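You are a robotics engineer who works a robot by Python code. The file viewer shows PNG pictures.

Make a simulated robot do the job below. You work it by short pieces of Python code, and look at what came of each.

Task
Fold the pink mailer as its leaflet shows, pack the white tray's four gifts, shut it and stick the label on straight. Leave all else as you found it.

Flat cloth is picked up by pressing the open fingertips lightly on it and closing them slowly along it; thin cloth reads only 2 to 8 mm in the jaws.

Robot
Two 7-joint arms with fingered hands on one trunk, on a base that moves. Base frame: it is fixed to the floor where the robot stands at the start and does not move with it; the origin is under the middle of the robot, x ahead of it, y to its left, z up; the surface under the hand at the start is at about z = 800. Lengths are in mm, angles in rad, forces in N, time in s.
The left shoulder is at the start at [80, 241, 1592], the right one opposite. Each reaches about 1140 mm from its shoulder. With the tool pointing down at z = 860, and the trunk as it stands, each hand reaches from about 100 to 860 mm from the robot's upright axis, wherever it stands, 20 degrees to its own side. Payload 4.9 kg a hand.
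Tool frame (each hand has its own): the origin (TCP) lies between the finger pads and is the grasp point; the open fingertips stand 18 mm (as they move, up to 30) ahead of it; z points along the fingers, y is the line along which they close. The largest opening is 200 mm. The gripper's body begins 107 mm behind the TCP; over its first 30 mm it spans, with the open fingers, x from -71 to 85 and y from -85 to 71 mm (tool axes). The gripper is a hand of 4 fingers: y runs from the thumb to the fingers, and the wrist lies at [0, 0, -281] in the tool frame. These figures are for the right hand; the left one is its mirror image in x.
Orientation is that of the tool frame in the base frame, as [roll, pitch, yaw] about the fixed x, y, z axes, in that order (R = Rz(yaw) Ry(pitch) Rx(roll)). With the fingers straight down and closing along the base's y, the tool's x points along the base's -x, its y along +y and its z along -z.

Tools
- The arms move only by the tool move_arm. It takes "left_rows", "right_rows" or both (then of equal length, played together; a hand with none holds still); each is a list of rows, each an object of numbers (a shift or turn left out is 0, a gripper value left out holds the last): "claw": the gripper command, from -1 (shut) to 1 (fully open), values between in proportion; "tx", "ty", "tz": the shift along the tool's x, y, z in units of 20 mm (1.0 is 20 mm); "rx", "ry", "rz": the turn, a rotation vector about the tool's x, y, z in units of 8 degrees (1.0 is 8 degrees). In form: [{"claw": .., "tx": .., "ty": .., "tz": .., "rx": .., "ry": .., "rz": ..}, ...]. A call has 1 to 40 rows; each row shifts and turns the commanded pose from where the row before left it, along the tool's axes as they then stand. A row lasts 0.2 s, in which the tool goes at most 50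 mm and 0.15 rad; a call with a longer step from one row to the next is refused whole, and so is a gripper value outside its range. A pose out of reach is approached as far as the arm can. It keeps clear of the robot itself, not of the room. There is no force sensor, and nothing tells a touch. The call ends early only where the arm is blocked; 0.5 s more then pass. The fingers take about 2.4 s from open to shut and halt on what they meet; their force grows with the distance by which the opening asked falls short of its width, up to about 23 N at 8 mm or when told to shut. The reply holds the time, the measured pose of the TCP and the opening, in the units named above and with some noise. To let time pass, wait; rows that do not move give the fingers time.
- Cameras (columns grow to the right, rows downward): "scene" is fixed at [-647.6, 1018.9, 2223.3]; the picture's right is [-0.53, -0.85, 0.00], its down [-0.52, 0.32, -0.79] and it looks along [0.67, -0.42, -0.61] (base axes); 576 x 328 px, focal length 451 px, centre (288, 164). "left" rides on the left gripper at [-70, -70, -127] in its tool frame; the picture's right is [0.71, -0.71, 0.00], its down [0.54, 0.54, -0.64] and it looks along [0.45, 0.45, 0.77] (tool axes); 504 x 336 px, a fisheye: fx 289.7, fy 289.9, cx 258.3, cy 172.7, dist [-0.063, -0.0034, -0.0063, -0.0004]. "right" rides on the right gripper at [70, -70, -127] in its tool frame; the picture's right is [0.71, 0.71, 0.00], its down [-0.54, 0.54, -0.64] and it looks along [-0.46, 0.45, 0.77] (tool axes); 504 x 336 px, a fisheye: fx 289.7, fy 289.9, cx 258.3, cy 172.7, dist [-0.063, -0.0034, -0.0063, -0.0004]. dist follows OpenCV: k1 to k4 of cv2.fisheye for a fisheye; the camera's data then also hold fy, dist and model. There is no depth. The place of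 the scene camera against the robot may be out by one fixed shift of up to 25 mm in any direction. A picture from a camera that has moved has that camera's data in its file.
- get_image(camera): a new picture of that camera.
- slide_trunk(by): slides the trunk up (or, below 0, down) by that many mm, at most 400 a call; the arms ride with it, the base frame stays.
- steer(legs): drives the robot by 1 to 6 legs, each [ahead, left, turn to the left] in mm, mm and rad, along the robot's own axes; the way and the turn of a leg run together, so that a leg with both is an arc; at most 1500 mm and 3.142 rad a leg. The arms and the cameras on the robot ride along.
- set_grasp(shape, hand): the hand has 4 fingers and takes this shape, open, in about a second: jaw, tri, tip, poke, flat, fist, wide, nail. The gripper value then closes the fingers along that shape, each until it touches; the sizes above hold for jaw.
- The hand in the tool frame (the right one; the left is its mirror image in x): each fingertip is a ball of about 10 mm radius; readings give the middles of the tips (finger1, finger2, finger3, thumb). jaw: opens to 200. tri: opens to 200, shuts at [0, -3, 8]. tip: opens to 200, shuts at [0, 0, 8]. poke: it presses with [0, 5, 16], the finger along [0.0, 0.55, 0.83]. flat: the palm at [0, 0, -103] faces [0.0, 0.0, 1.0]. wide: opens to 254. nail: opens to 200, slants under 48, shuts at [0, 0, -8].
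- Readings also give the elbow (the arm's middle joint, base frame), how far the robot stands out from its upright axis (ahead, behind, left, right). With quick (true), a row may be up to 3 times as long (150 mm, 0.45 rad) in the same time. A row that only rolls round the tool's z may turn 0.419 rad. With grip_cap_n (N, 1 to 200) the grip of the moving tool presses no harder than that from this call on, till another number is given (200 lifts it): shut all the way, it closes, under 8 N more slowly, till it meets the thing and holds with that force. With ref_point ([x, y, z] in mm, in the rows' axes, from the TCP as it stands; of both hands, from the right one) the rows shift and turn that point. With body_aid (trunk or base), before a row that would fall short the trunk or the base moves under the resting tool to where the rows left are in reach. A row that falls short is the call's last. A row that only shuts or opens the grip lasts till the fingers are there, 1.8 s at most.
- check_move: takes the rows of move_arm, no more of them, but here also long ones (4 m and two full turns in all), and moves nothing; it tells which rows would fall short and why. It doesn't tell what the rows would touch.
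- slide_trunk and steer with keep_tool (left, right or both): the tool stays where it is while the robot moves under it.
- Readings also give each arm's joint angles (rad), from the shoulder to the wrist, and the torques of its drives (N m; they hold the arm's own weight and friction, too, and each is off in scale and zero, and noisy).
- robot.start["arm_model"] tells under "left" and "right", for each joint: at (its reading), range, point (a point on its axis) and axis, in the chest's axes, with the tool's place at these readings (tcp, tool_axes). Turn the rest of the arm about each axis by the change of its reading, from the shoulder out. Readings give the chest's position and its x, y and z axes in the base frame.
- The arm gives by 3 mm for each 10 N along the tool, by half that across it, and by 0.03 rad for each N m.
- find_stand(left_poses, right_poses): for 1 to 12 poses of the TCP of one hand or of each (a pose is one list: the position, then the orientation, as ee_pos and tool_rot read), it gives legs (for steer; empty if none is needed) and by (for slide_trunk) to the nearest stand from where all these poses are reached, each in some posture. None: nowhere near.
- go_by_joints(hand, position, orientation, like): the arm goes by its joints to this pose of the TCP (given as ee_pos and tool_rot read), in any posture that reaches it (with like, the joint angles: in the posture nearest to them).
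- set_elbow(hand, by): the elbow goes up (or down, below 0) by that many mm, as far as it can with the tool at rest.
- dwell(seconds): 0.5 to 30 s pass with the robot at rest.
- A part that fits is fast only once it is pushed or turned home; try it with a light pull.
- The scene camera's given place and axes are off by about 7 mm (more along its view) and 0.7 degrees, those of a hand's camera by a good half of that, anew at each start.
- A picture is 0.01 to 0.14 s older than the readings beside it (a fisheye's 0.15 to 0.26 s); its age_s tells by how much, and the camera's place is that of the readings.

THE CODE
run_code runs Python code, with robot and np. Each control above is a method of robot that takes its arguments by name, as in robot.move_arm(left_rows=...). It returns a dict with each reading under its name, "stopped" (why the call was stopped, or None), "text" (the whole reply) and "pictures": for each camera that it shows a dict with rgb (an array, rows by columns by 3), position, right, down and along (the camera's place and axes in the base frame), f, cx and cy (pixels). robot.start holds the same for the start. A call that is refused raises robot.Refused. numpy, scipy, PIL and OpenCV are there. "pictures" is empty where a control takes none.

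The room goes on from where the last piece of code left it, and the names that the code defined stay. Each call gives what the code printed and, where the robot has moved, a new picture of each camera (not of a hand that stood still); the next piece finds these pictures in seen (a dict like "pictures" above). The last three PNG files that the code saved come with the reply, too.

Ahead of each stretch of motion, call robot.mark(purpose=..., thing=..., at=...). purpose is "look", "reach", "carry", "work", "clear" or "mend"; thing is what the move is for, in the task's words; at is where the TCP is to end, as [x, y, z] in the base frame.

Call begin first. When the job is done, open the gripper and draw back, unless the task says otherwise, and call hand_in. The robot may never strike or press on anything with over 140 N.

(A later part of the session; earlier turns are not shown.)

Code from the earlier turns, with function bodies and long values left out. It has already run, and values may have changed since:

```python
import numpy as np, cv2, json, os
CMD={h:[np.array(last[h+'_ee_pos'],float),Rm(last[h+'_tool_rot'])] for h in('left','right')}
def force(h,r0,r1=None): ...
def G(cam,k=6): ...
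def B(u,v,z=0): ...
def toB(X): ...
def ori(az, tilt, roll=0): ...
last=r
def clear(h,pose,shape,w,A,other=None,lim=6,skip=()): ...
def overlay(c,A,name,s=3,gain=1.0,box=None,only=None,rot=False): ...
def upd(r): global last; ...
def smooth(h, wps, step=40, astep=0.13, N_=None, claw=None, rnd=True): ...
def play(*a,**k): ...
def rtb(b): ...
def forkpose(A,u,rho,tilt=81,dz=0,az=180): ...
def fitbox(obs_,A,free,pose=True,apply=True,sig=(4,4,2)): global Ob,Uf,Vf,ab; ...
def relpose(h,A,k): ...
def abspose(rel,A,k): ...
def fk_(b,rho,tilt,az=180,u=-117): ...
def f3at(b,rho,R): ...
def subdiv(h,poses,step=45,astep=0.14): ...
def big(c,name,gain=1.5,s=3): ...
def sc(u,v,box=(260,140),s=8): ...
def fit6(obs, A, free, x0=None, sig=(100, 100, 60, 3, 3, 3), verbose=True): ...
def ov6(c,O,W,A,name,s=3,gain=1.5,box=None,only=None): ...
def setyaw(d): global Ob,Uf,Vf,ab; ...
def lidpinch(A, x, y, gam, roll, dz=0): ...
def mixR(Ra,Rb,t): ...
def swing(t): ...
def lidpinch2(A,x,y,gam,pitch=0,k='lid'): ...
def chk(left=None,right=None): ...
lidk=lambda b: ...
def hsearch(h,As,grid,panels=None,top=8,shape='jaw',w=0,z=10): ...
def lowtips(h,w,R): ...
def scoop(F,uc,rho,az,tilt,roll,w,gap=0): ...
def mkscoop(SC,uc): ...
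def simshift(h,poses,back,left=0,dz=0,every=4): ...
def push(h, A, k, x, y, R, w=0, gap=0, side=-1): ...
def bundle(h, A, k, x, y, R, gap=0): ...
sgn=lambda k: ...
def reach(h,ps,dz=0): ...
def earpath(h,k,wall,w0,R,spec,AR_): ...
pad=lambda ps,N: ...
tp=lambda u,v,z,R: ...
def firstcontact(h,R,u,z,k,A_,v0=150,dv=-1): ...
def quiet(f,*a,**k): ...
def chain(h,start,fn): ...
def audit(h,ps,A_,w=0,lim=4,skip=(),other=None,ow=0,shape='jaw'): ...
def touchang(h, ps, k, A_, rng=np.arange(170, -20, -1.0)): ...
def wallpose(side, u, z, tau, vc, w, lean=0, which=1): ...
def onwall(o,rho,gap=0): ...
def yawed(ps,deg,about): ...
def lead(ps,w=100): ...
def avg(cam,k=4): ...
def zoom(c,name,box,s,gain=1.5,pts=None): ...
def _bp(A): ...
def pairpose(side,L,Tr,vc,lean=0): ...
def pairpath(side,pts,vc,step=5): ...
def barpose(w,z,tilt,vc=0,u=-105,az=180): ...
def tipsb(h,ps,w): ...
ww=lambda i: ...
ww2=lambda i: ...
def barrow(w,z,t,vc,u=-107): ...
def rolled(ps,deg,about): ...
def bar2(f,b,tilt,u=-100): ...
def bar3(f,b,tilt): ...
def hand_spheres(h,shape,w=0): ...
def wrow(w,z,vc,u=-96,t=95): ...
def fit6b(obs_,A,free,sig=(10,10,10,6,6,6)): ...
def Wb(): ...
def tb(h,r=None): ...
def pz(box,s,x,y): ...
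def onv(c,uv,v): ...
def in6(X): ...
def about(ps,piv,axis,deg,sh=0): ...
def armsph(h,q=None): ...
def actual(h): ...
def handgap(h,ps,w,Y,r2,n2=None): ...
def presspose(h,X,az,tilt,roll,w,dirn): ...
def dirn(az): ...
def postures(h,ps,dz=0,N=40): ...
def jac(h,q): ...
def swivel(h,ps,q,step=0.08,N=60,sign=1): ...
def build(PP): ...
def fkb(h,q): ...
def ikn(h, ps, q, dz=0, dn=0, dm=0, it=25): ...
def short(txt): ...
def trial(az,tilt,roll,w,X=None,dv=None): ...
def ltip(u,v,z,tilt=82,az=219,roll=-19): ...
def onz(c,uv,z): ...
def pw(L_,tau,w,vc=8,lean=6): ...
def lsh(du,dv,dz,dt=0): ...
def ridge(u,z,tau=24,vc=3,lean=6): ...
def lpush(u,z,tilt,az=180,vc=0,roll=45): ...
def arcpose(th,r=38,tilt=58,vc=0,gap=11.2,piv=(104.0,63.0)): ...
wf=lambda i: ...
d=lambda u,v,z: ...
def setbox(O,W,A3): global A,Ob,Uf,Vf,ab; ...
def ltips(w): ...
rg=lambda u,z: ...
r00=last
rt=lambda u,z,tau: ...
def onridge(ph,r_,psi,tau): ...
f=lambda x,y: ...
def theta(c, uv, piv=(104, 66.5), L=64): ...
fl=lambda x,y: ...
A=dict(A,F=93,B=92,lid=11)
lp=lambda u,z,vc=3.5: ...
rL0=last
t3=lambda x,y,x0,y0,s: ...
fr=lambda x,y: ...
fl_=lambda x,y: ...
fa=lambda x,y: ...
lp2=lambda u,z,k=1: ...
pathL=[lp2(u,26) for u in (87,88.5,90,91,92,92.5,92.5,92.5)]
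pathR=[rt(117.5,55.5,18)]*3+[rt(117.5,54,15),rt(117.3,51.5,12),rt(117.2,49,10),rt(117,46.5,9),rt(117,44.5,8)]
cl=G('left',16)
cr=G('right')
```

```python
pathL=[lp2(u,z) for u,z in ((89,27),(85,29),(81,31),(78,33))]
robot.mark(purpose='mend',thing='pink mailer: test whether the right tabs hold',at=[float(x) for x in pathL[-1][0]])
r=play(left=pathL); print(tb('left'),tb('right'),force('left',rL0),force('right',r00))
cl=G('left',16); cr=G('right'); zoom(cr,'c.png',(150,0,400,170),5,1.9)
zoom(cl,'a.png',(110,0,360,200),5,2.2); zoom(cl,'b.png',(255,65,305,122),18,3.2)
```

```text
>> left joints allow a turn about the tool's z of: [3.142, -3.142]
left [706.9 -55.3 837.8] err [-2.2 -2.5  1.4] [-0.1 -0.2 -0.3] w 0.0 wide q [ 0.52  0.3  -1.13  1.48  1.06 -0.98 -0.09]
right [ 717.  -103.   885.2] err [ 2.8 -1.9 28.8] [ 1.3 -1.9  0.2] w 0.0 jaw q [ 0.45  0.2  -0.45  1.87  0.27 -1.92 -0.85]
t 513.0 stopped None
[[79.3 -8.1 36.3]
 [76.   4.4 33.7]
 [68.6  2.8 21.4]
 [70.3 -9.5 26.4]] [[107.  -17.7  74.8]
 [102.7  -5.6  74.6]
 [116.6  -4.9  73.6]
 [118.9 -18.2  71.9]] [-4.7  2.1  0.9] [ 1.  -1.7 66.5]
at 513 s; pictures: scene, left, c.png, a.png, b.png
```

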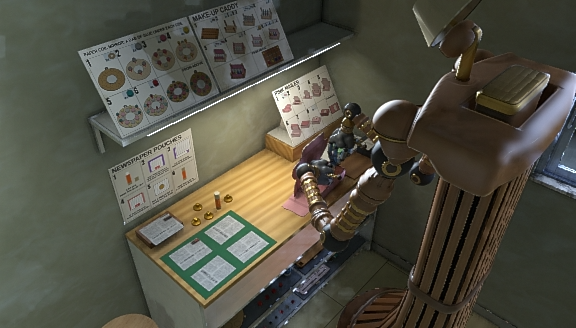

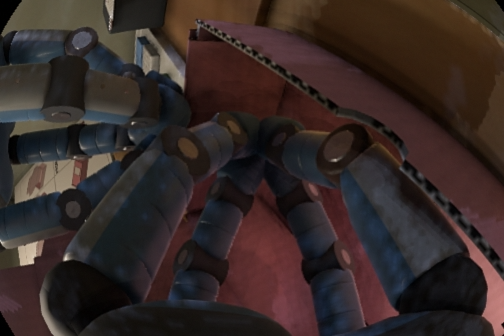

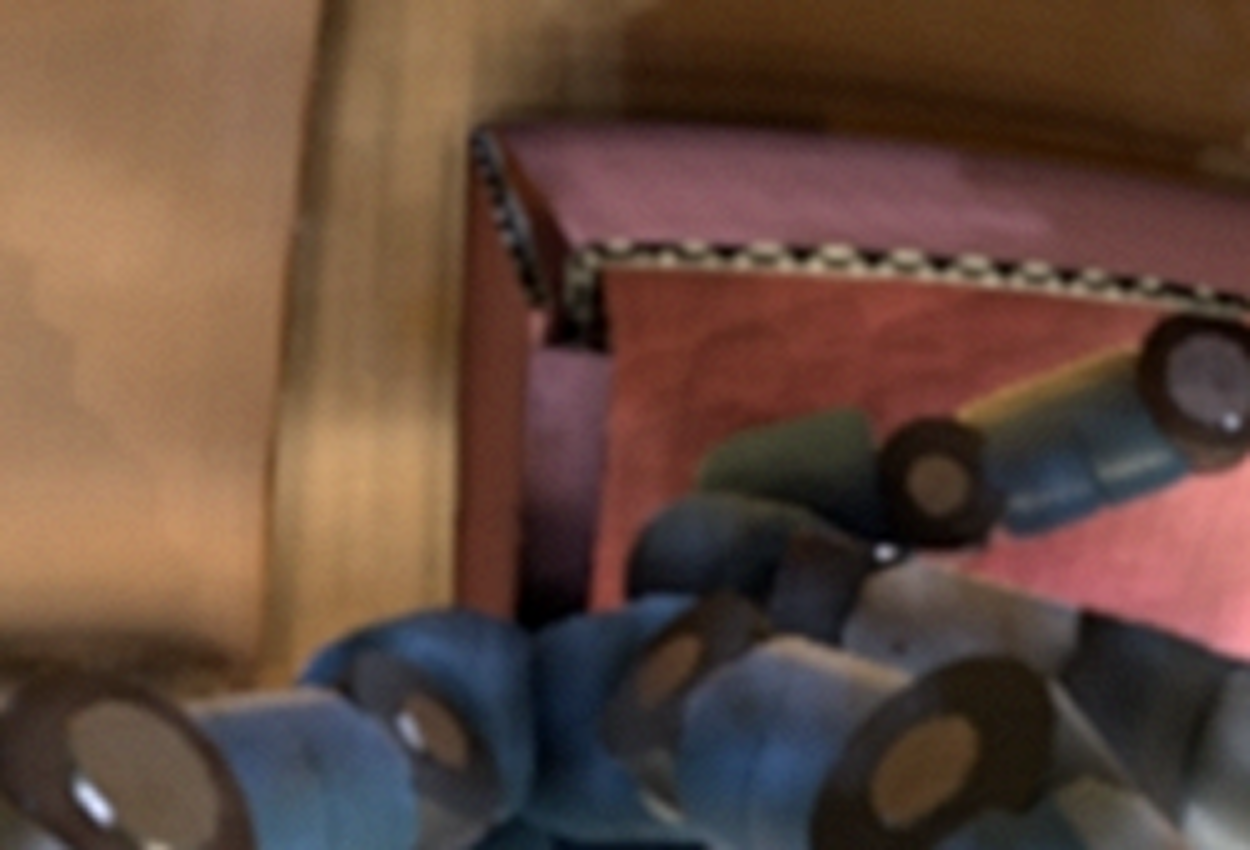

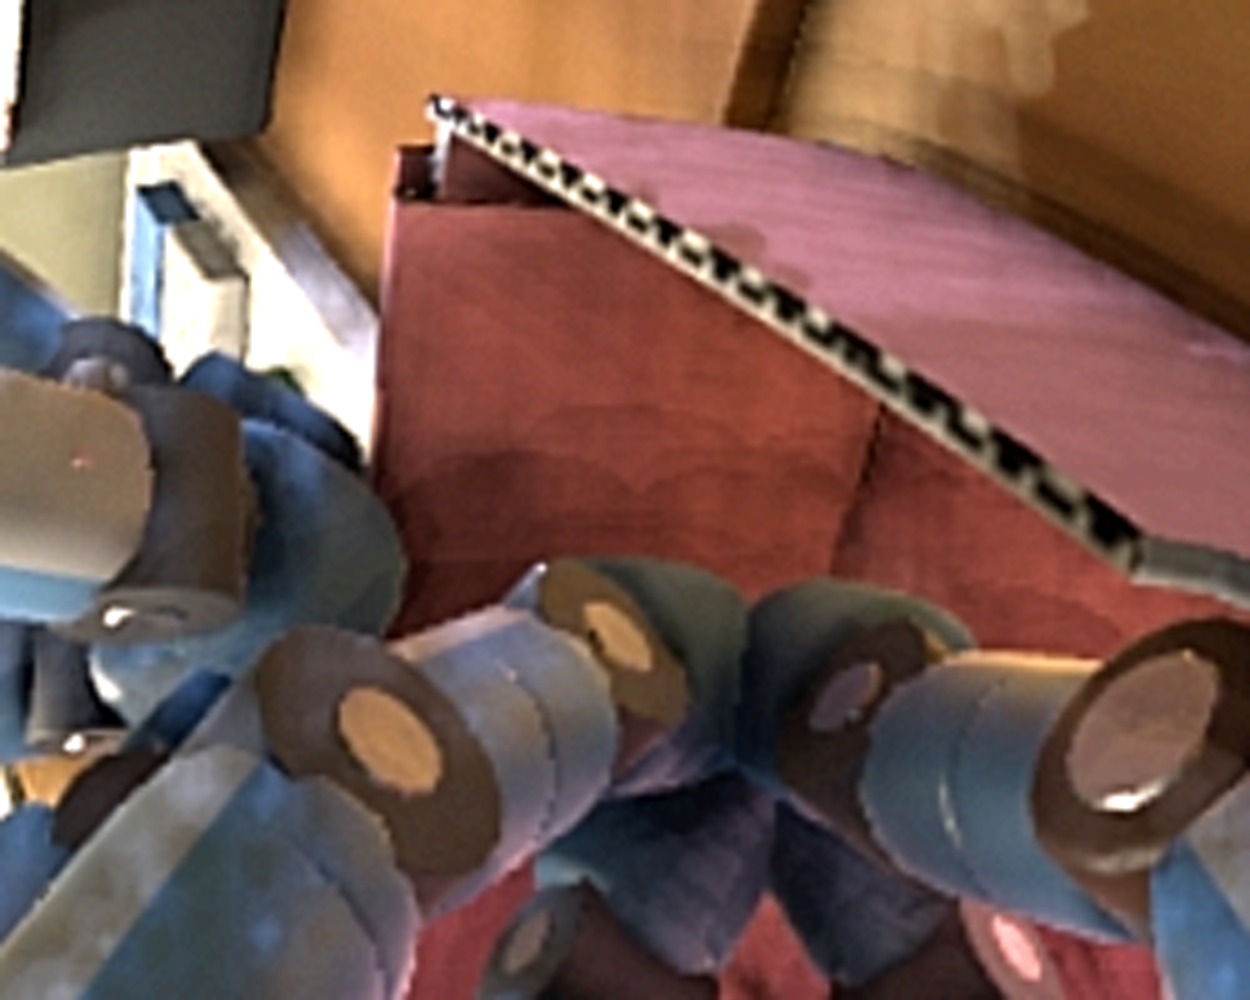

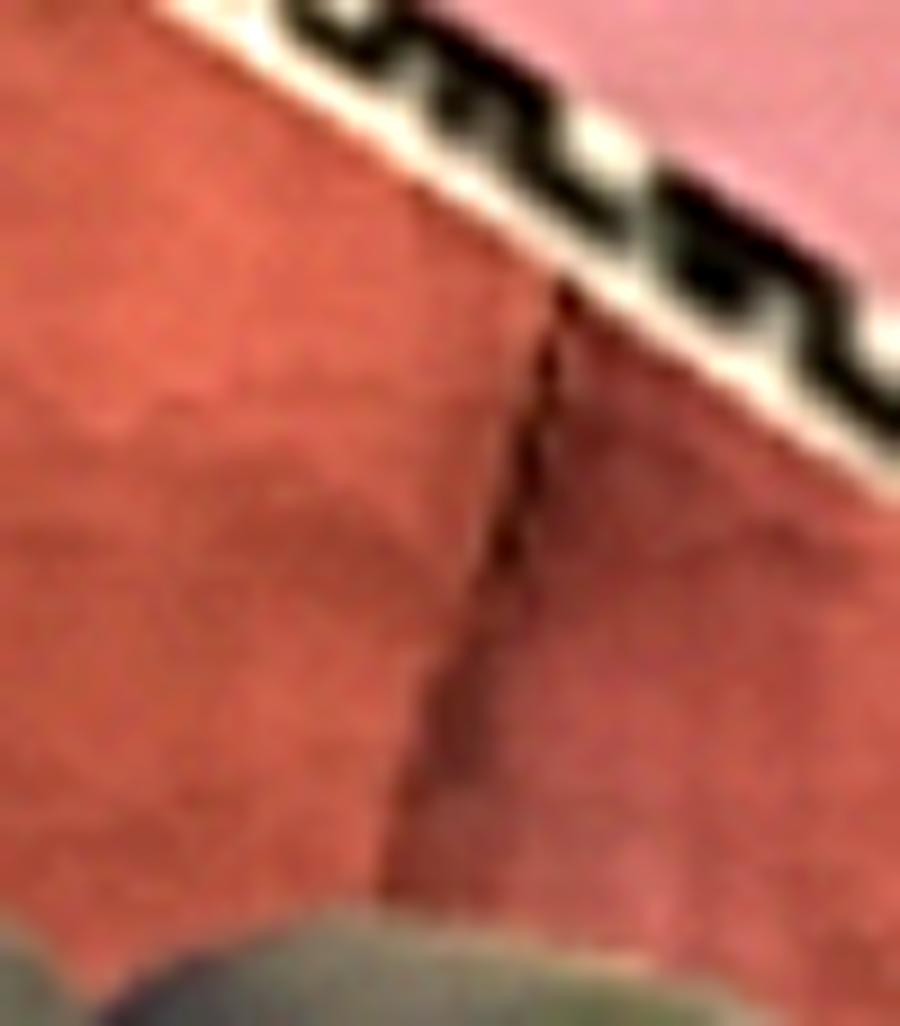

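```python
import inspect
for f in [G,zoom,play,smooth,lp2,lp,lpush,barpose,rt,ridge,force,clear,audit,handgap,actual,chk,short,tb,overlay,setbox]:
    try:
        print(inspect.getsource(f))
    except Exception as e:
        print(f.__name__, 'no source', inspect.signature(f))
cs=G('scene',3); cl=G('left',3); cr=G('right',3)
zoom(cs,'s.png',None,2); zoom(cl,'l.png',None,2); zoom(cr,'r.png',None,2)
```

```text
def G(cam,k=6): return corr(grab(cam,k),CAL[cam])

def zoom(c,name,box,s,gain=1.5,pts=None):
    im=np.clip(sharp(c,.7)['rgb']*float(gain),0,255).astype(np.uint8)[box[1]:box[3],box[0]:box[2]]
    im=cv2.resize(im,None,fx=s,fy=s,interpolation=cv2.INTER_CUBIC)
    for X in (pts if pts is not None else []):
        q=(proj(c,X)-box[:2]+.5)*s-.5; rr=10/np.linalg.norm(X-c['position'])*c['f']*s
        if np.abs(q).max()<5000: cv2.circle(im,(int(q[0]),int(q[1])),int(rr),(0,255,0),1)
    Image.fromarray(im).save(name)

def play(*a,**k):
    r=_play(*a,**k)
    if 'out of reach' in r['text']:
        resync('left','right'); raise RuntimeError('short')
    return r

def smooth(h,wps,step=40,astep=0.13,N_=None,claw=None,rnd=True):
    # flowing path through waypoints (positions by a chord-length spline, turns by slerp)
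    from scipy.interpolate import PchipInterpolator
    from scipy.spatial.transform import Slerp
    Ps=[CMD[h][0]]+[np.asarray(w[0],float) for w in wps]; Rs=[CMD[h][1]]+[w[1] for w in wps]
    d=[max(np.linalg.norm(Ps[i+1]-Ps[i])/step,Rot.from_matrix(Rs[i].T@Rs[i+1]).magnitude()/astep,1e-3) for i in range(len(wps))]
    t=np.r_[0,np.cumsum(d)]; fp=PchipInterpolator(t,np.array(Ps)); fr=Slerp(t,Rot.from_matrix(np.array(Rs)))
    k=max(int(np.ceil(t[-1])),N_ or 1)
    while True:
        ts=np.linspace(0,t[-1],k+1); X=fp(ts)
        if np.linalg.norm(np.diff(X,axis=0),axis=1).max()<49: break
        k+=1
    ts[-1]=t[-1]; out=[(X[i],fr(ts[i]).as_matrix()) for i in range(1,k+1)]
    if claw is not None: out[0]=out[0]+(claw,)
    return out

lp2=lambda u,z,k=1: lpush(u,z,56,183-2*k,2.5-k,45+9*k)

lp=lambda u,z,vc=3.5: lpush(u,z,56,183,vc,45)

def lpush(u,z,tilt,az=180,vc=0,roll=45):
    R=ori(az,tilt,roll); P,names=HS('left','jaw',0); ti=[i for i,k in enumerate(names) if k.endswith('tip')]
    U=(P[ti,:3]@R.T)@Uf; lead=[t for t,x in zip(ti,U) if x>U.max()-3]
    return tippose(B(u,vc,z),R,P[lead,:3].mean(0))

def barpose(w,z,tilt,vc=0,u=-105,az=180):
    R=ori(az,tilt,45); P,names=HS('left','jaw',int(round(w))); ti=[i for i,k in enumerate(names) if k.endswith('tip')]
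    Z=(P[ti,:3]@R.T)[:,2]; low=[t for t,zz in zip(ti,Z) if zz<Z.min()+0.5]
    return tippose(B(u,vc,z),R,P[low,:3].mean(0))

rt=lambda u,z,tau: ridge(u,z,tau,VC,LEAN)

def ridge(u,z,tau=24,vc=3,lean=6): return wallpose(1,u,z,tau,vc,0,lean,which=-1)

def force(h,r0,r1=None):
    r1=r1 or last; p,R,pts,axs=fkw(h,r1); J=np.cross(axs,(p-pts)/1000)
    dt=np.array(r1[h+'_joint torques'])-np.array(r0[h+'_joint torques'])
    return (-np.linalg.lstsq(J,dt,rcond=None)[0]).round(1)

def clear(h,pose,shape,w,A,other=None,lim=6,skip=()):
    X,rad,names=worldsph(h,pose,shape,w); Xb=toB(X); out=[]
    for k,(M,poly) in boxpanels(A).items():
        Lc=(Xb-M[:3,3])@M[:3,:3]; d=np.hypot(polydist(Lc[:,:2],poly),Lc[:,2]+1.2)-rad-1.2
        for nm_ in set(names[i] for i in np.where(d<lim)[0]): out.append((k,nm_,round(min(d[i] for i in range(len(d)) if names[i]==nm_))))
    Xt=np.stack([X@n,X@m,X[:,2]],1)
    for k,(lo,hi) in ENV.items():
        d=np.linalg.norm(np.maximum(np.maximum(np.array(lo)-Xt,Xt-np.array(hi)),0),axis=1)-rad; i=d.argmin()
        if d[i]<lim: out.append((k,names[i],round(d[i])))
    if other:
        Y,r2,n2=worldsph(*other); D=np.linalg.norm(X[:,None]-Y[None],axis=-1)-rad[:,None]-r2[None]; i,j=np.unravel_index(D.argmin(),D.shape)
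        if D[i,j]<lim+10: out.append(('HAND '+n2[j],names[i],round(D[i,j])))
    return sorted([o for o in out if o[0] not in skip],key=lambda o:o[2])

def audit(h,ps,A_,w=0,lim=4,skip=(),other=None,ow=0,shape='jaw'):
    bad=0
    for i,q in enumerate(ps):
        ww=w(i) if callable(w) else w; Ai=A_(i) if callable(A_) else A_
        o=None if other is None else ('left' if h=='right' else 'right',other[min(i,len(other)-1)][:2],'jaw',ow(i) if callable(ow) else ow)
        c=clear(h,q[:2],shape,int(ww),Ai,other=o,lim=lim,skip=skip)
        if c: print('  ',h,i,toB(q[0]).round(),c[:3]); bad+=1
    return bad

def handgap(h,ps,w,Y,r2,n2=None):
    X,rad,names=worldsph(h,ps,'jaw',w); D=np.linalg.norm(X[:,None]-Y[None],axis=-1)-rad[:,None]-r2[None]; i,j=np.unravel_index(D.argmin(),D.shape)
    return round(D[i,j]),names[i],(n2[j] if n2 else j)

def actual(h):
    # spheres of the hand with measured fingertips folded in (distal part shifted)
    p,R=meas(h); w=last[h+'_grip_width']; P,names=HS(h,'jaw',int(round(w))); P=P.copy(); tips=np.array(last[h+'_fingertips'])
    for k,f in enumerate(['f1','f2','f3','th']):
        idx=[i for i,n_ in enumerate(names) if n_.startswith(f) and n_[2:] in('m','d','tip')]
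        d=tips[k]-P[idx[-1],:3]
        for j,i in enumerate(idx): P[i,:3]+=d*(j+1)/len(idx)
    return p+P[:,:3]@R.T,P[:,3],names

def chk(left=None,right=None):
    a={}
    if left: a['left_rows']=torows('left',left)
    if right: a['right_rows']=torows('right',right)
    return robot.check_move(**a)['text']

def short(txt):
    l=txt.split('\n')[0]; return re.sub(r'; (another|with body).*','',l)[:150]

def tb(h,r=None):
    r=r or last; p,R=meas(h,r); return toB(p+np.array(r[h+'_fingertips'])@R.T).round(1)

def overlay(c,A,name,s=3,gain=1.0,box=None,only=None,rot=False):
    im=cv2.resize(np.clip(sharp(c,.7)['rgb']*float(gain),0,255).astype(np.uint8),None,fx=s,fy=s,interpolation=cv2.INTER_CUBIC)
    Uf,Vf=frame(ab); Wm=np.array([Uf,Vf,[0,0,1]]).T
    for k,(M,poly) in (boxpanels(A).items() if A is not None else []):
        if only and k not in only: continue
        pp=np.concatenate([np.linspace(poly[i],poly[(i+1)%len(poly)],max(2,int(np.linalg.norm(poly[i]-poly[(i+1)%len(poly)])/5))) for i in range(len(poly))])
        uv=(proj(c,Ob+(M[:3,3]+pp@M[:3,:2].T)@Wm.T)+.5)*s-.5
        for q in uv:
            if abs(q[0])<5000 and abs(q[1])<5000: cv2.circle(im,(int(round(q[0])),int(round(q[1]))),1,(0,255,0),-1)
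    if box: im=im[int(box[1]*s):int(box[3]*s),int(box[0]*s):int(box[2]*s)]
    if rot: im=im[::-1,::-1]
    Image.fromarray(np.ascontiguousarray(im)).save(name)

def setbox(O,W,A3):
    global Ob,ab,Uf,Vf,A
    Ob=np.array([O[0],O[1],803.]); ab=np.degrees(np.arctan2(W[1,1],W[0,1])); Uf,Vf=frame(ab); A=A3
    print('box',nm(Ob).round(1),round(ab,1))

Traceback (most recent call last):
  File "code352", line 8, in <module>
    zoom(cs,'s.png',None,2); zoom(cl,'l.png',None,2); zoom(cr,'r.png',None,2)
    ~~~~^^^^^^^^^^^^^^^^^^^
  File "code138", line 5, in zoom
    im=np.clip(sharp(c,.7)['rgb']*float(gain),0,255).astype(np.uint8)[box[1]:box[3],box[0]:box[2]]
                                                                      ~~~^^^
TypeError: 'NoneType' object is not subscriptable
at 513 s; pictures: none, as the robot has not moved
```

```python
zoom(cs,'s.png',(200,60,460,260),4,1.2); zoom(cl,'l.png',(0,0,504,336),2.4,1.3); zoom(cr,'r.png',(0,0,504,336),2.4,1.3)
print(tb('left'),tb('right'),force('right',r00),force('left',rL0)); print(last['text'])
```

```text
[[79.3 -8.1 36.3]
 [76.   4.4 33.7]
 [68.6  2.8 21.4]
 [70.3 -9.5 26.4]] [[107.  -17.7  74.8]
 [102.7  -5.6  74.6]
 [116.6  -4.9  73.6]
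 [118.9 -18.2  71.9]] [ 1.  -1.7 66.5] [-4.7  2.1  0.9]
time: 513.0
left_ee_pos: [706.9, -55.3, 837.8]
left_tool_rot: [2.419, 0.734, 1.085]
left_grip_width: 0.0
left_shape: wide
left_fingertips: [[-10.0, 0.6, 9.9], [0.5, 8.4, 8.7], [11.3, -1.3, 9.4], [-0.1, -8.3, 7.9]]
left_joint angles: [0.518, 0.302, -1.126, 1.482, 1.063, -0.976, -0.087]
left_joint torques: [0.02, 15.37, 5.52, 14.09, 1.45, 1.02, 0.05]
left_elbow: [217.5, 287.5, 1014.4]
right_ee_pos: [717.0, -103.0, 885.2]
right_tool_rot: [2.936, -0.001, 2.791]
right_grip_width: 0.0
right_shape: jaw
right_fingertips: [[8.2, 0.3, 7.6], [2.5, 11.5, 10.2], [-7.7, 2.1, 9.2], [0.2, -9.0, 8.6]]
right_joint angles: [0.449, 0.197, -0.452, 1.874, 0.272, -1.923, -0.853]
right_joint torques: [-1.14, -14.38, 1.08, -12.94, -2.4, -2.36, -0.43]
right_elbow: [329.4, -264.3, 1004.7]
left joints allow a turn about the tool's z of: [3.142, -3.142]
trunk travel left (down, up): [-454.0, 386.0]
robot x, y, heading: [66.0, -44.7, 0.253]
stands out: [673.0, 300.0, 367.0, 344.0]
chest position: [64.8, -45.0, 1437.0]
chest axes: [[0.9681, 0.2504, 0.0012], [-0.2504, 0.9681, -0.0008], [-0.0014, 0.0005, 1.0]]
at 513 s; pictures: s.png, l.png, r.png
```

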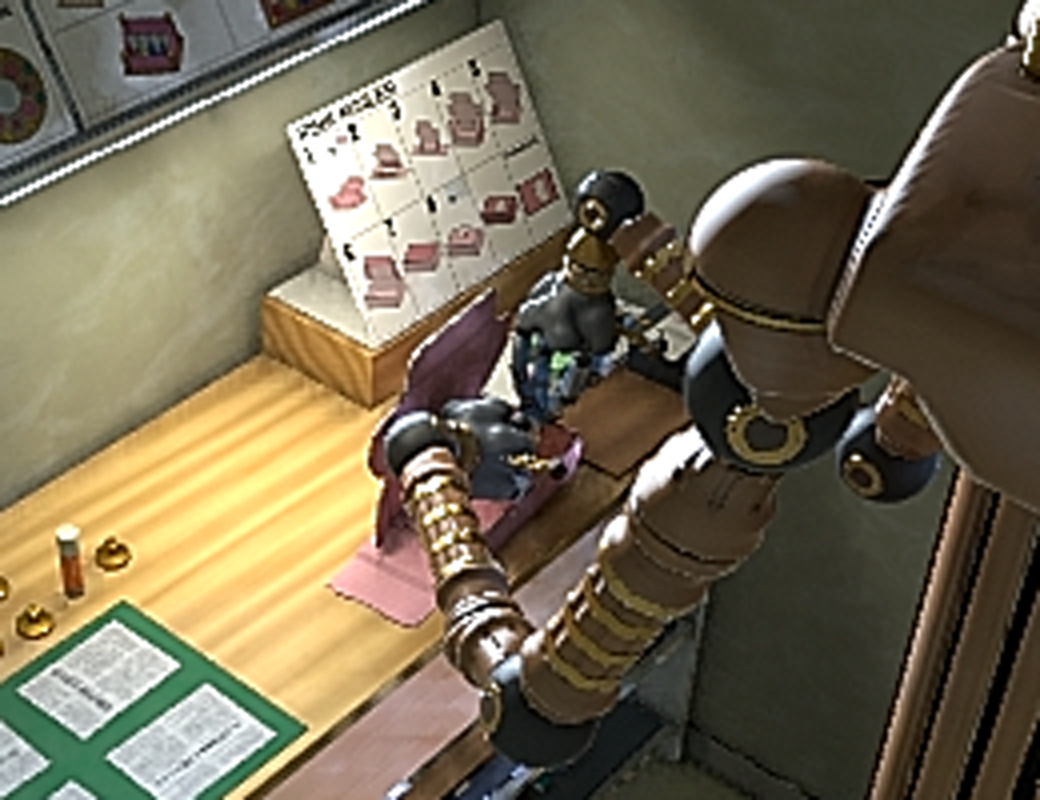

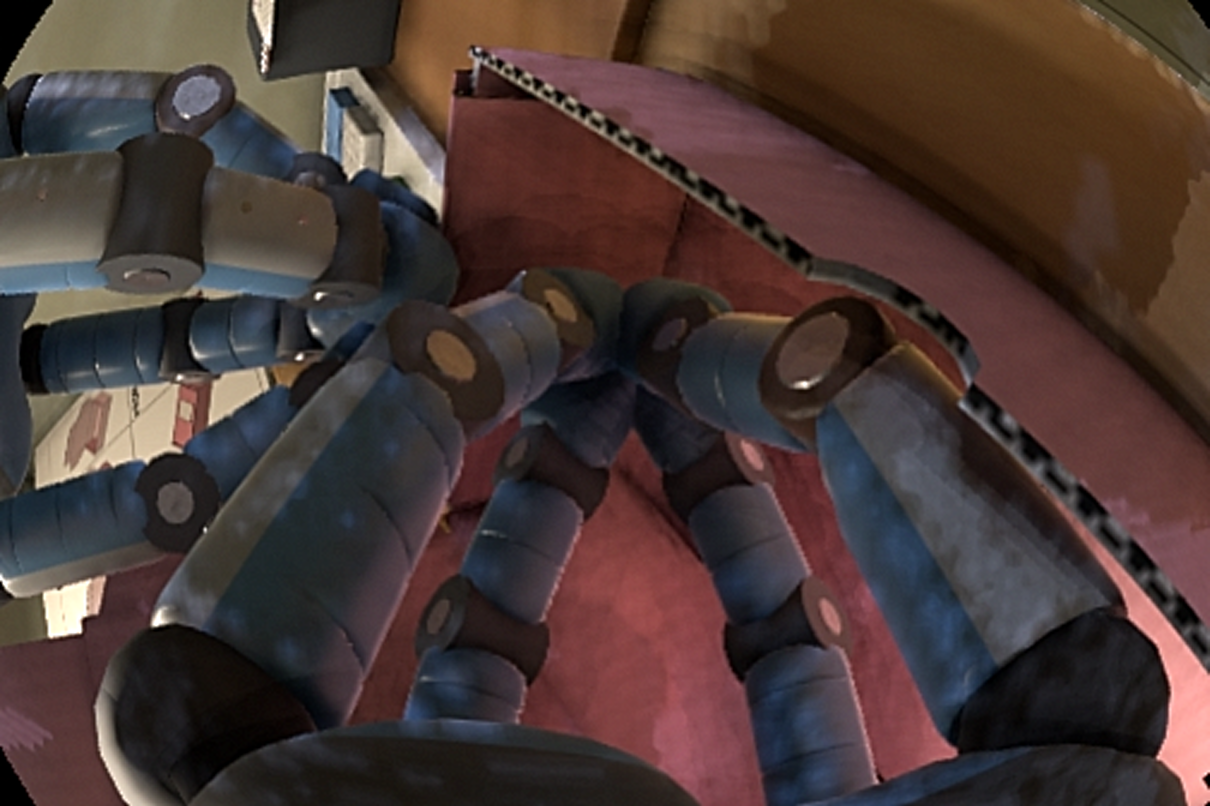

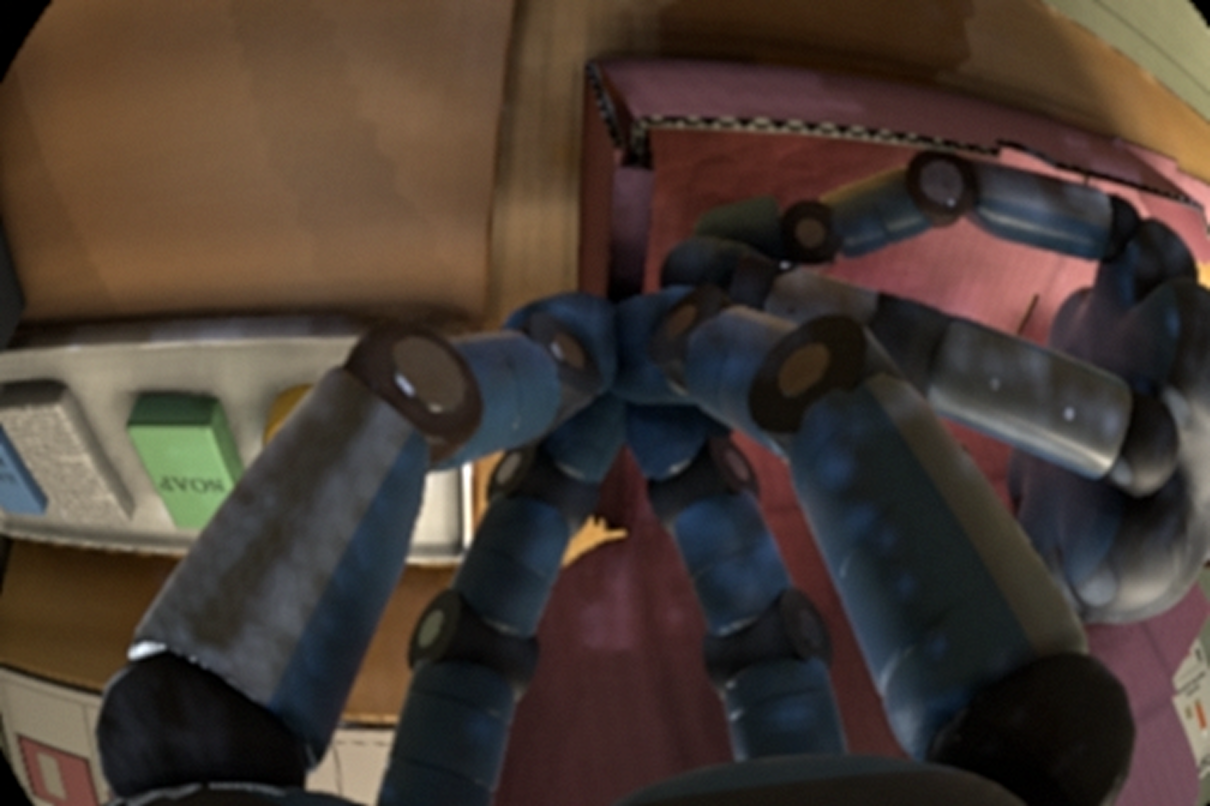

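```python
cl=G('left',12); cr=G('right',12)
zoom(cl,'l.png',(170,5,350,135),7,1.8); zoom(cr,'r.png',(225,10,345,130),8,1.8); zoom(cl,'l2.png',(230,150,340,260),9,2.5)
print(A)
```

```text
{'B': 84, 'lid': 11, 'F': np.float64(83.53000331470278), 'eFL': 35, 'eBL': 25, 'eFR': 88, 'eBR': 88, 'oR': np.float64(86.51338976417848), 'sR': 66, 'iR': 90}
at 513 s; pictures: l.png, r.png, l2.png
```

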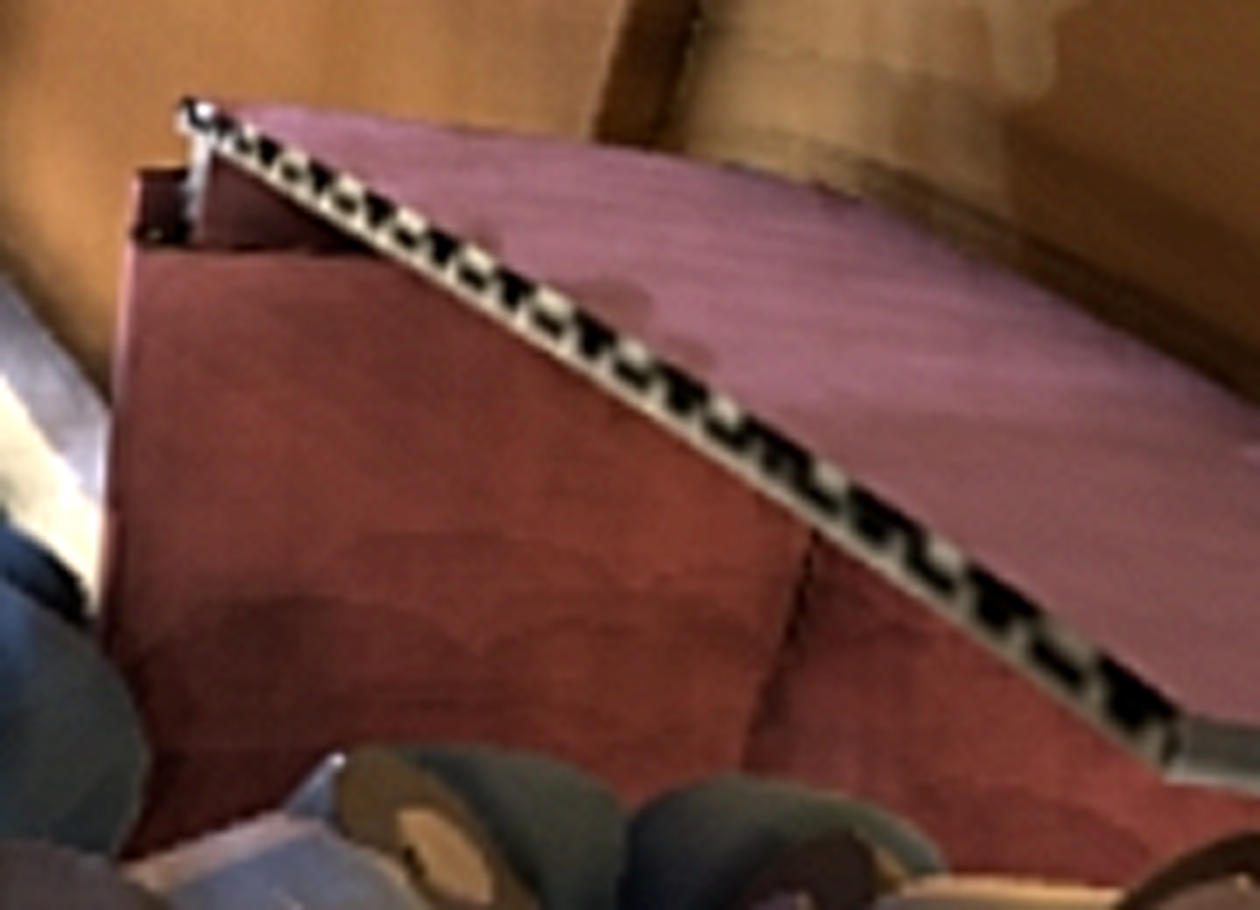

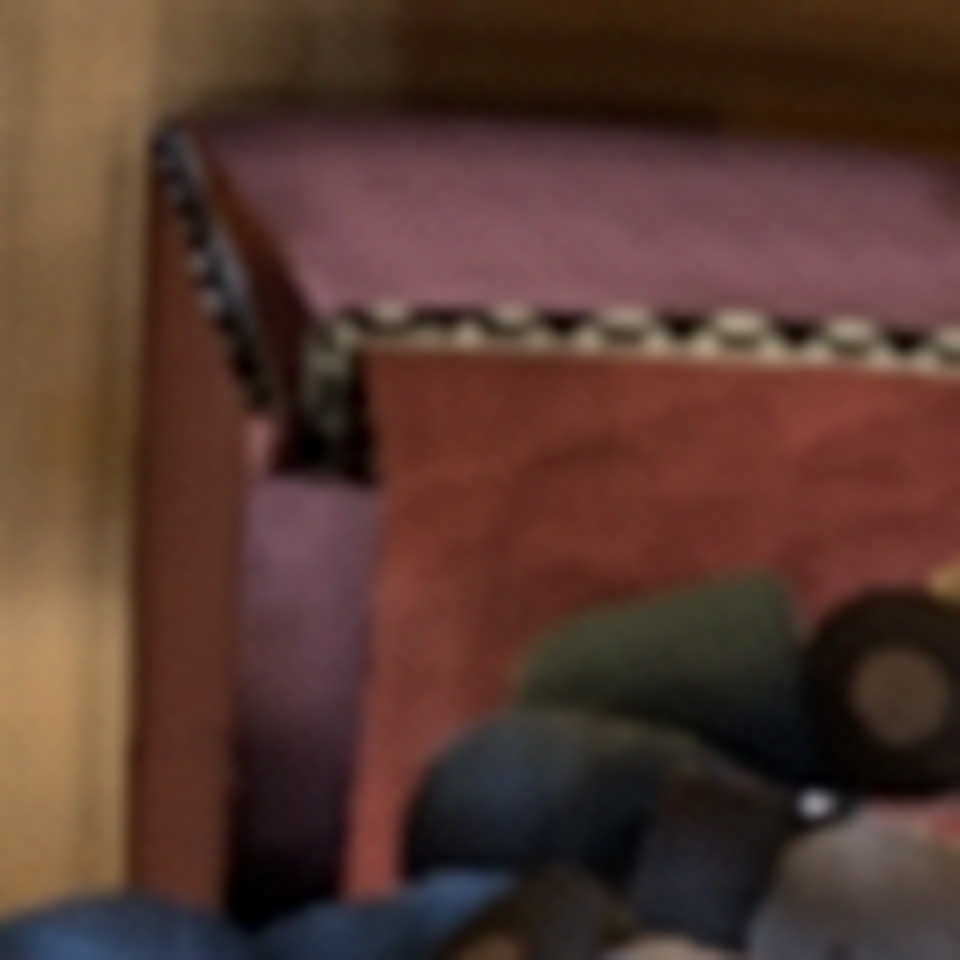

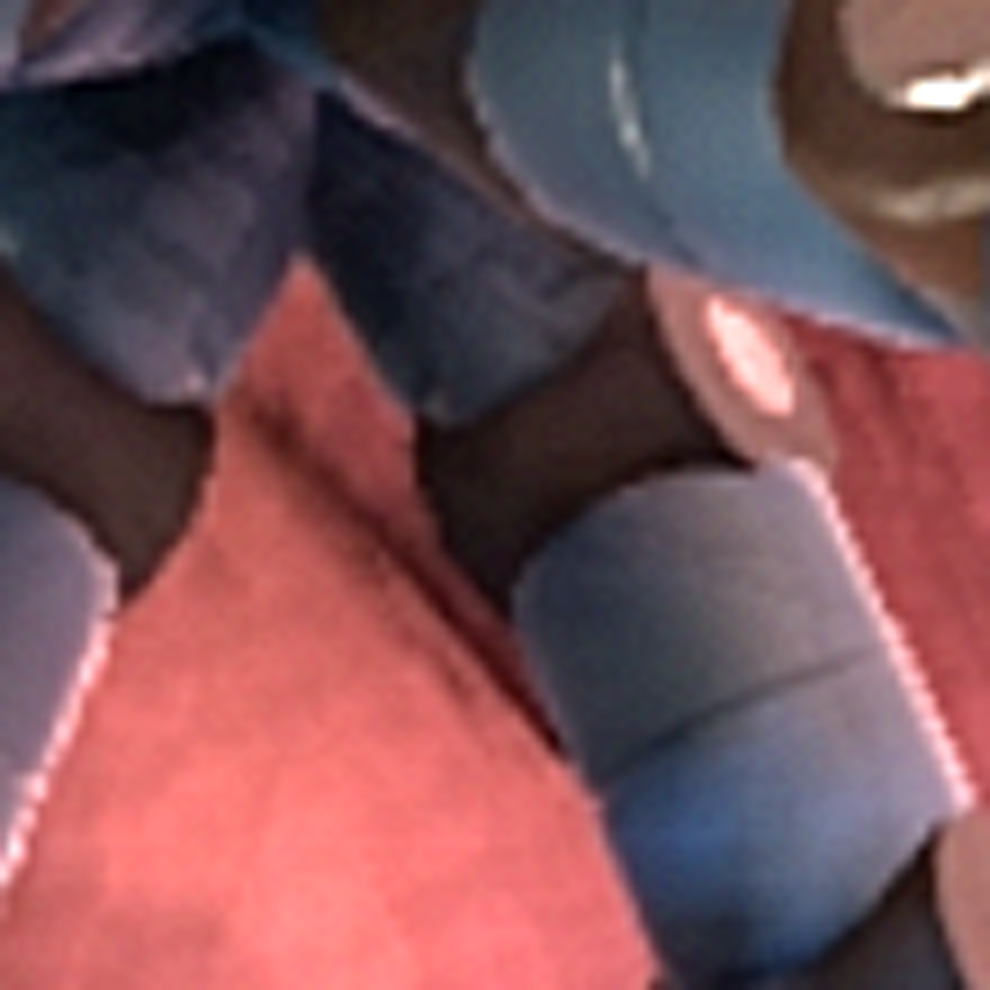

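```python
A.update(oR=90,sR=74,iR=106,F=84,B=84,eFL=35,eBL=20)
wps=[lpush(42,60,54,188,-3),lpush(0,98,54,192,-18),(B(-90,-32,138),ori(186,58,45)),(B(-175,-15,128),ori(182,72,45)),(B(-205,0,112),ori(180,88,45))]
p1=smooth('left',wps,step=38)
print(len(p1)); audit('left',p1,A,0,lim=6,other=[CMD['right']],shape='jaw')
print(short(chk(left=p1)))
q=barpose(254,28,95,0,-102); print(toB(q[0]))
for u in(-200,-170,-140,-102):
    q=barpose(254,28,95,0,u); print(u,toB(q[0]).round(),clear('left',q,'jaw',254,A,lim=12))
for w in (0,60,120,180,254):
    print(w,clear('left',p1[-1],'jaw',w,A,lim=15))
```

```text
10
every row is in reach
[-1.01477341e+02 -3.40294461e-14  1.25289397e+02]
-200 [-199.   -0.  125.] []
-170 [-169.   -0.  125.] []
-140 [-139.   -0.  125.] []
-102 [-101.   -0.  125.] [('eBL', 'f3p', 6), ('eBL', 'f3m', 8), ('eBL', 'f3d', 9), ('F', 'thd', 10), ('eFL', 'thd', 10), ('B', 'f3d', 10), ('eFL', 'thm', 11)]
0 []
60 []
120 []
180 []
254 [('table', 'f3tip', 8)]
at 513 s; pictures: scene
```

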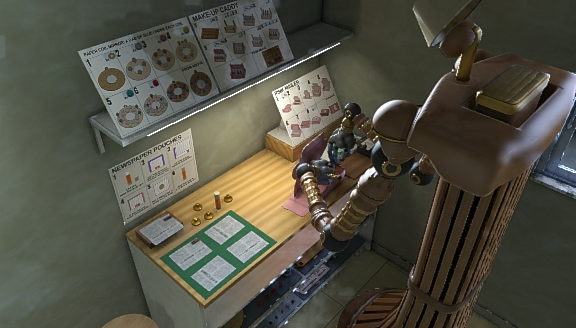

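```python
qo=barpose(254,28,95,0,-206)
wps=[lpush(42,60,54,188,-3),lpush(0,98,54,192,-18),(B(-90,-32,138),ori(186,58,45)),(B(-170,-12,132),ori(182,76,45)),qo]
p1=smooth('left',wps,step=38)
print(audit('left',p1,A,0,lim=6,other=[CMD['right']]),short(chk(left=p1)))
p1[-1]=p1[-1][:2]+(1.0,)
robot.mark(purpose='reach',thing='front and back walls of the pink mailer',at=list(barpose(254,28,95,0,-102)[0]))
play(left=p1)
upd(robot.dwell(1.0))
print(last['left_grip_width'],tb('left'),tb('right'),force('right',r00))
cl=G('left',6); cr=G('right',10)
zoom(cl,'l.png',(0,0,504,336),2.4,1.3); zoom(cr,'r.png',(200,0,504,200),4,1.5)
```

```text
0 every row is in reach
  >> left joints allow a turn about the tool's z of: [2.094, -3.84]
left [597.5 190.4 929.1] err [-1.  -3.6  0.8] [-0.1 -0.   0.1] w 253.2 wide q [ 0.98  0.05 -0.75  1.42  1.69 -1.65 -0.89]
right [ 717.5 -100.9  885.8] err [ 3.3  0.2 29.4] [ 1.3 -2.   0.4] w 0.0 jaw q [ 0.45  0.2  -0.45  1.87  0.27 -1.92 -0.85]
t 516.4 stopped None
Traceback (most recent call last):
  File "code356", line 8, in <module>
    upd(robot.dwell(1.0))
        ~~~~~~~~~~~^^^^^
TypeError: Robot.__getattr__.<locals>.call() takes 0 positional arguments but 1 was given
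at 516 s; pictures: scene, left
```

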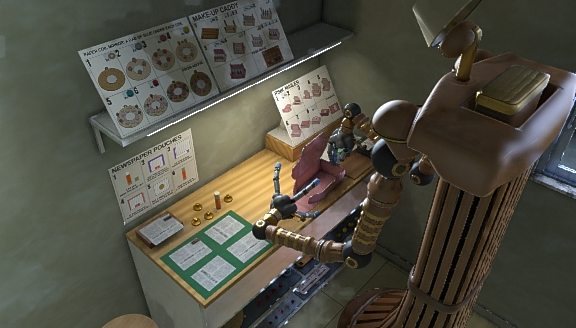

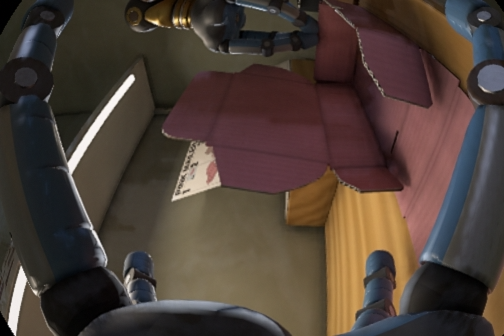

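```python
print(last['left_grip_width'],tb('left'),tb('right'),force('right',r00)); print(last['text'][:300])
cl=G('left',10); cr=G('right',10)
zoom(cl,'l.png',(290,0,440,120),8,2.0); zoom(cr,'r.png',(200,0,504,200),4,1.5); overlay(cl,A,'o.png',2.5,1.4)
```

```text
253.2 [[-219.9 -100.3  222.2]
 [-221.    95.7  221.6]
 [-203.3   95.7   28.7]
 [-205.6  -99.6   28.3]] [[105.3 -15.7  76.3]
 [101.   -4.3  75.2]
 [114.8  -3.5  74.2]
 [117.2 -16.8  72.5]] [ 1.7  0.1 64.8]
time: 516.4
left_ee_pos: [597.5, 190.4, 929.1]
left_tool_rot: [1.445, 0.782, 0.333]
left_grip_width: 253.2
left_shape: wide
left_fingertips: [[-138.0, -0.5, -8.8], [0.9, 137.8, -9.7], [137.9, 0.9, -9.2], [0.0, -137.4, -11.8]]
left_joint angles: [0.983, 0.054, -0.747, 1.417, 1.686, -1.651, -0.89]
lef
at 516 s; pictures: l.png, r.png, o.png
```

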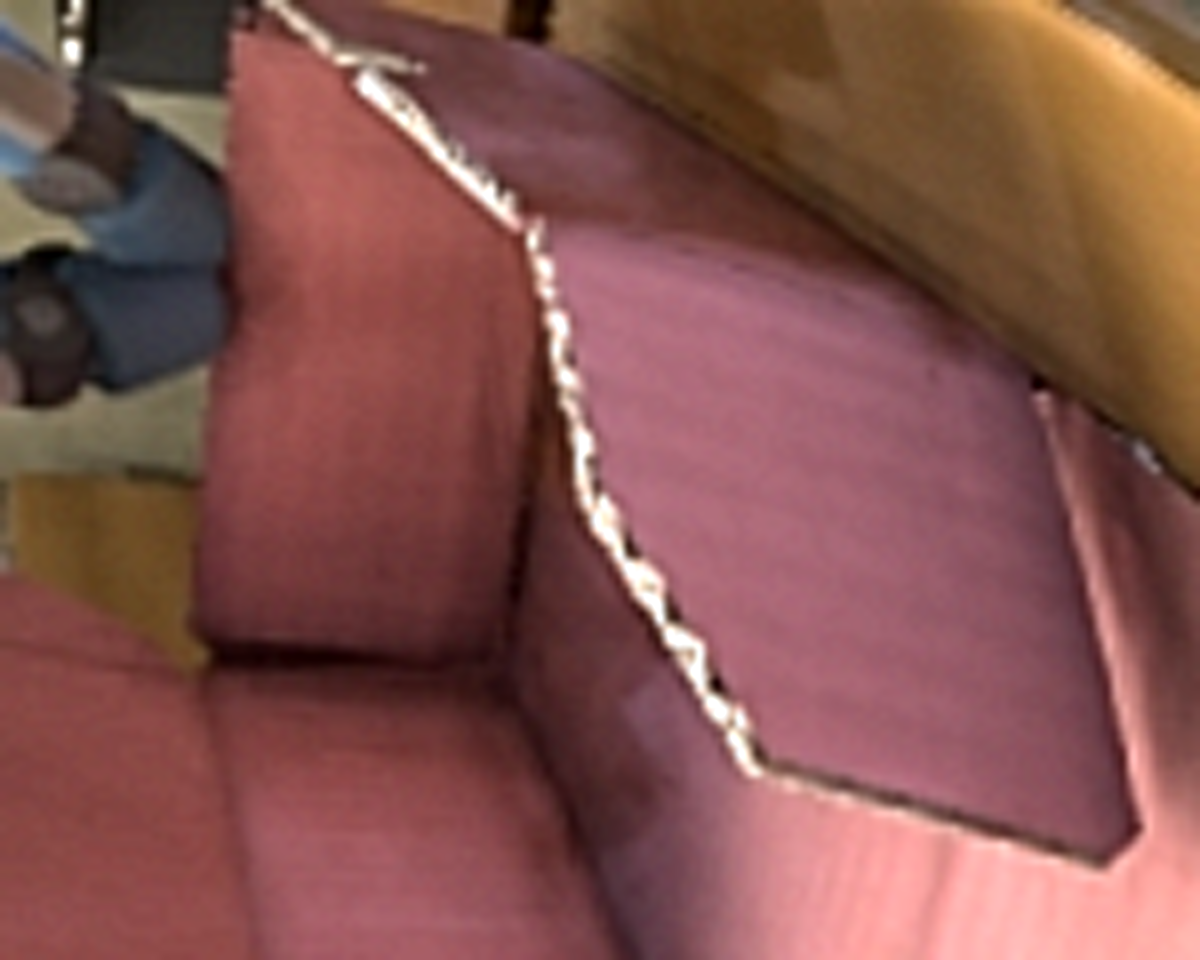

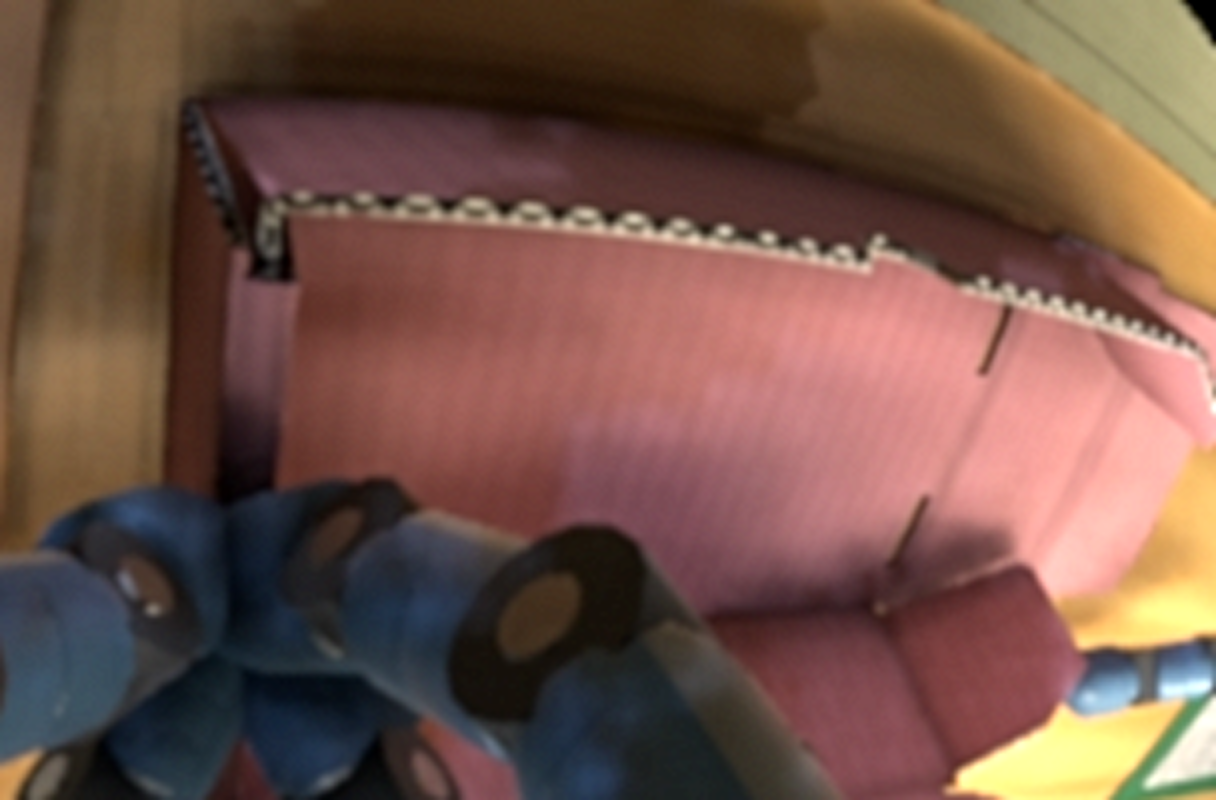

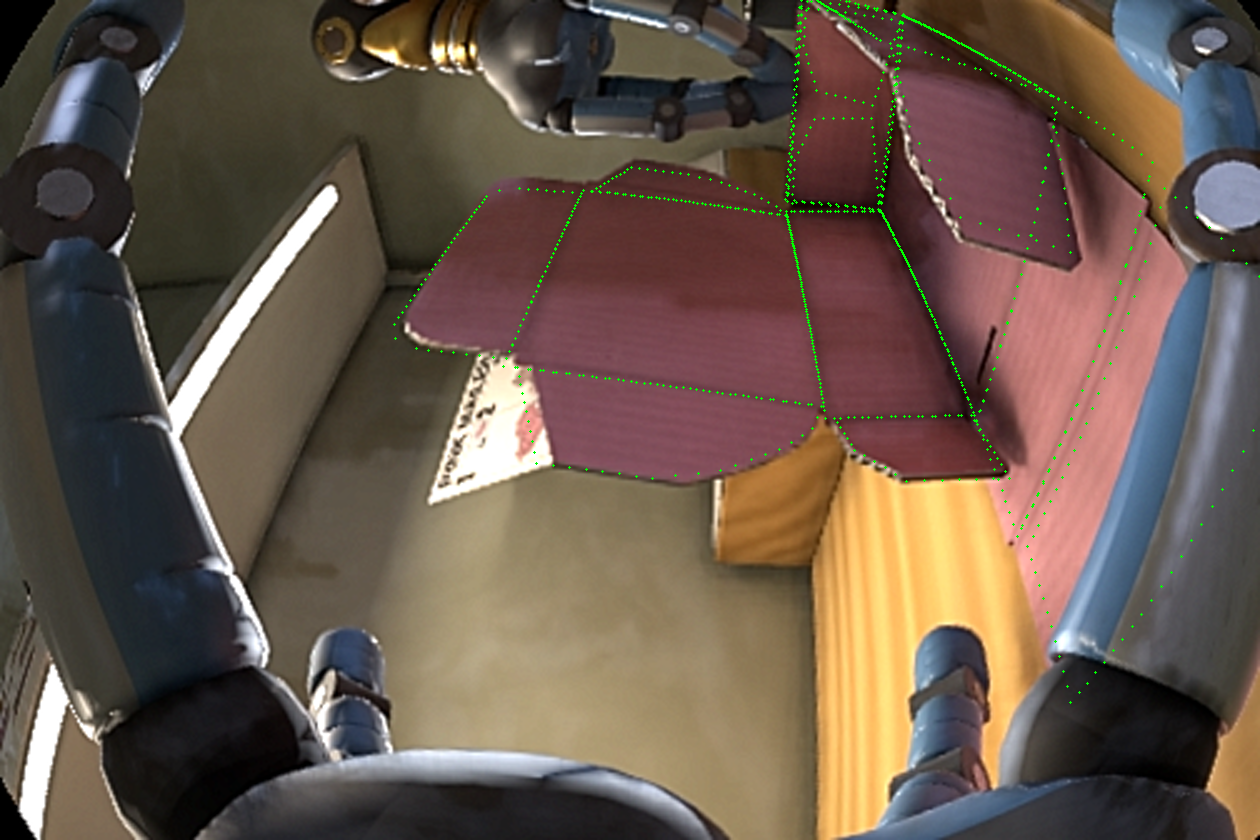

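```python
A['eFL']=48
C0r=G('right',10)
p2=smooth('left',[barpose(254,28,95,0,-102)],step=30)
ws=np.linspace(254,204,9)[1:]; zs=np.linspace(28,41,9)[1:]; us=np.linspace(-102,-95,9)[1:]
p3=[barpose(w,z,95,1.5,u)+(w/127-1,) for w,z,u in zip(ws,zs,us)]
robot.mark(purpose='work',thing='front and back walls of the pink mailer',at=list(p3[-1][0]))
r=play(left=p2+p3)
print(r['text'][:200]); print(tb('left'),tb('right'),force('right',r00),force('left',rL0))
cl=G('left',8); cr=G('right',10)
zoom(cl,'l.png',(0,0,504,336),2.4,1.5); zoom(cr,'r.png',(200,0,504,200),4,1.5)
```

```text
>> left joints allow a turn about the tool's z of: [1.92, -3.84]
left [638.  104.2 923. ] err [-1.2 -2.4  0.7] [ 0.3 -0.1  0.4] w 197.5 wide q [ 0.94  0.07 -0.93  1.41  1.73 -1.43 -0.92]
right [ 717.4 -101.   885.5] err [ 3.2  0.1 29.1] [ 1.2 -1.8  0.2] w 0.0 jaw q [ 0.45  0.2  -0.45  1.87  0.27 -1.92 -0.85]
t 520.6 stopped None
time: 520.6
left_ee_pos: [638.0, 104.2, 923.0]
left_tool_rot: [1.454, 0.779, 0.345]
left_grip_width: 197.5
left_shape: wide
left_fingertips: [[-109.1, -0.1, 8.6], [0.0, 109.4, 7.5], [114.9, -0.1, 6.5]
[[-104.7  -78.   197.3]
 [-106.8   76.5  197.9]
 [ -94.7   80.9   39.7]
 [ -92.7  -79.8   40.4]] [[105.  -16.9  76.6]
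 [100.3  -5.1  74.6]
 [114.5  -5.5  71.9]
 [117.9 -17.5  69.8]] [ 1.4 -0.4 64.5] [9.1 5.5 0.2]
at 521 s; pictures: scene, left, l.png, r.png
```

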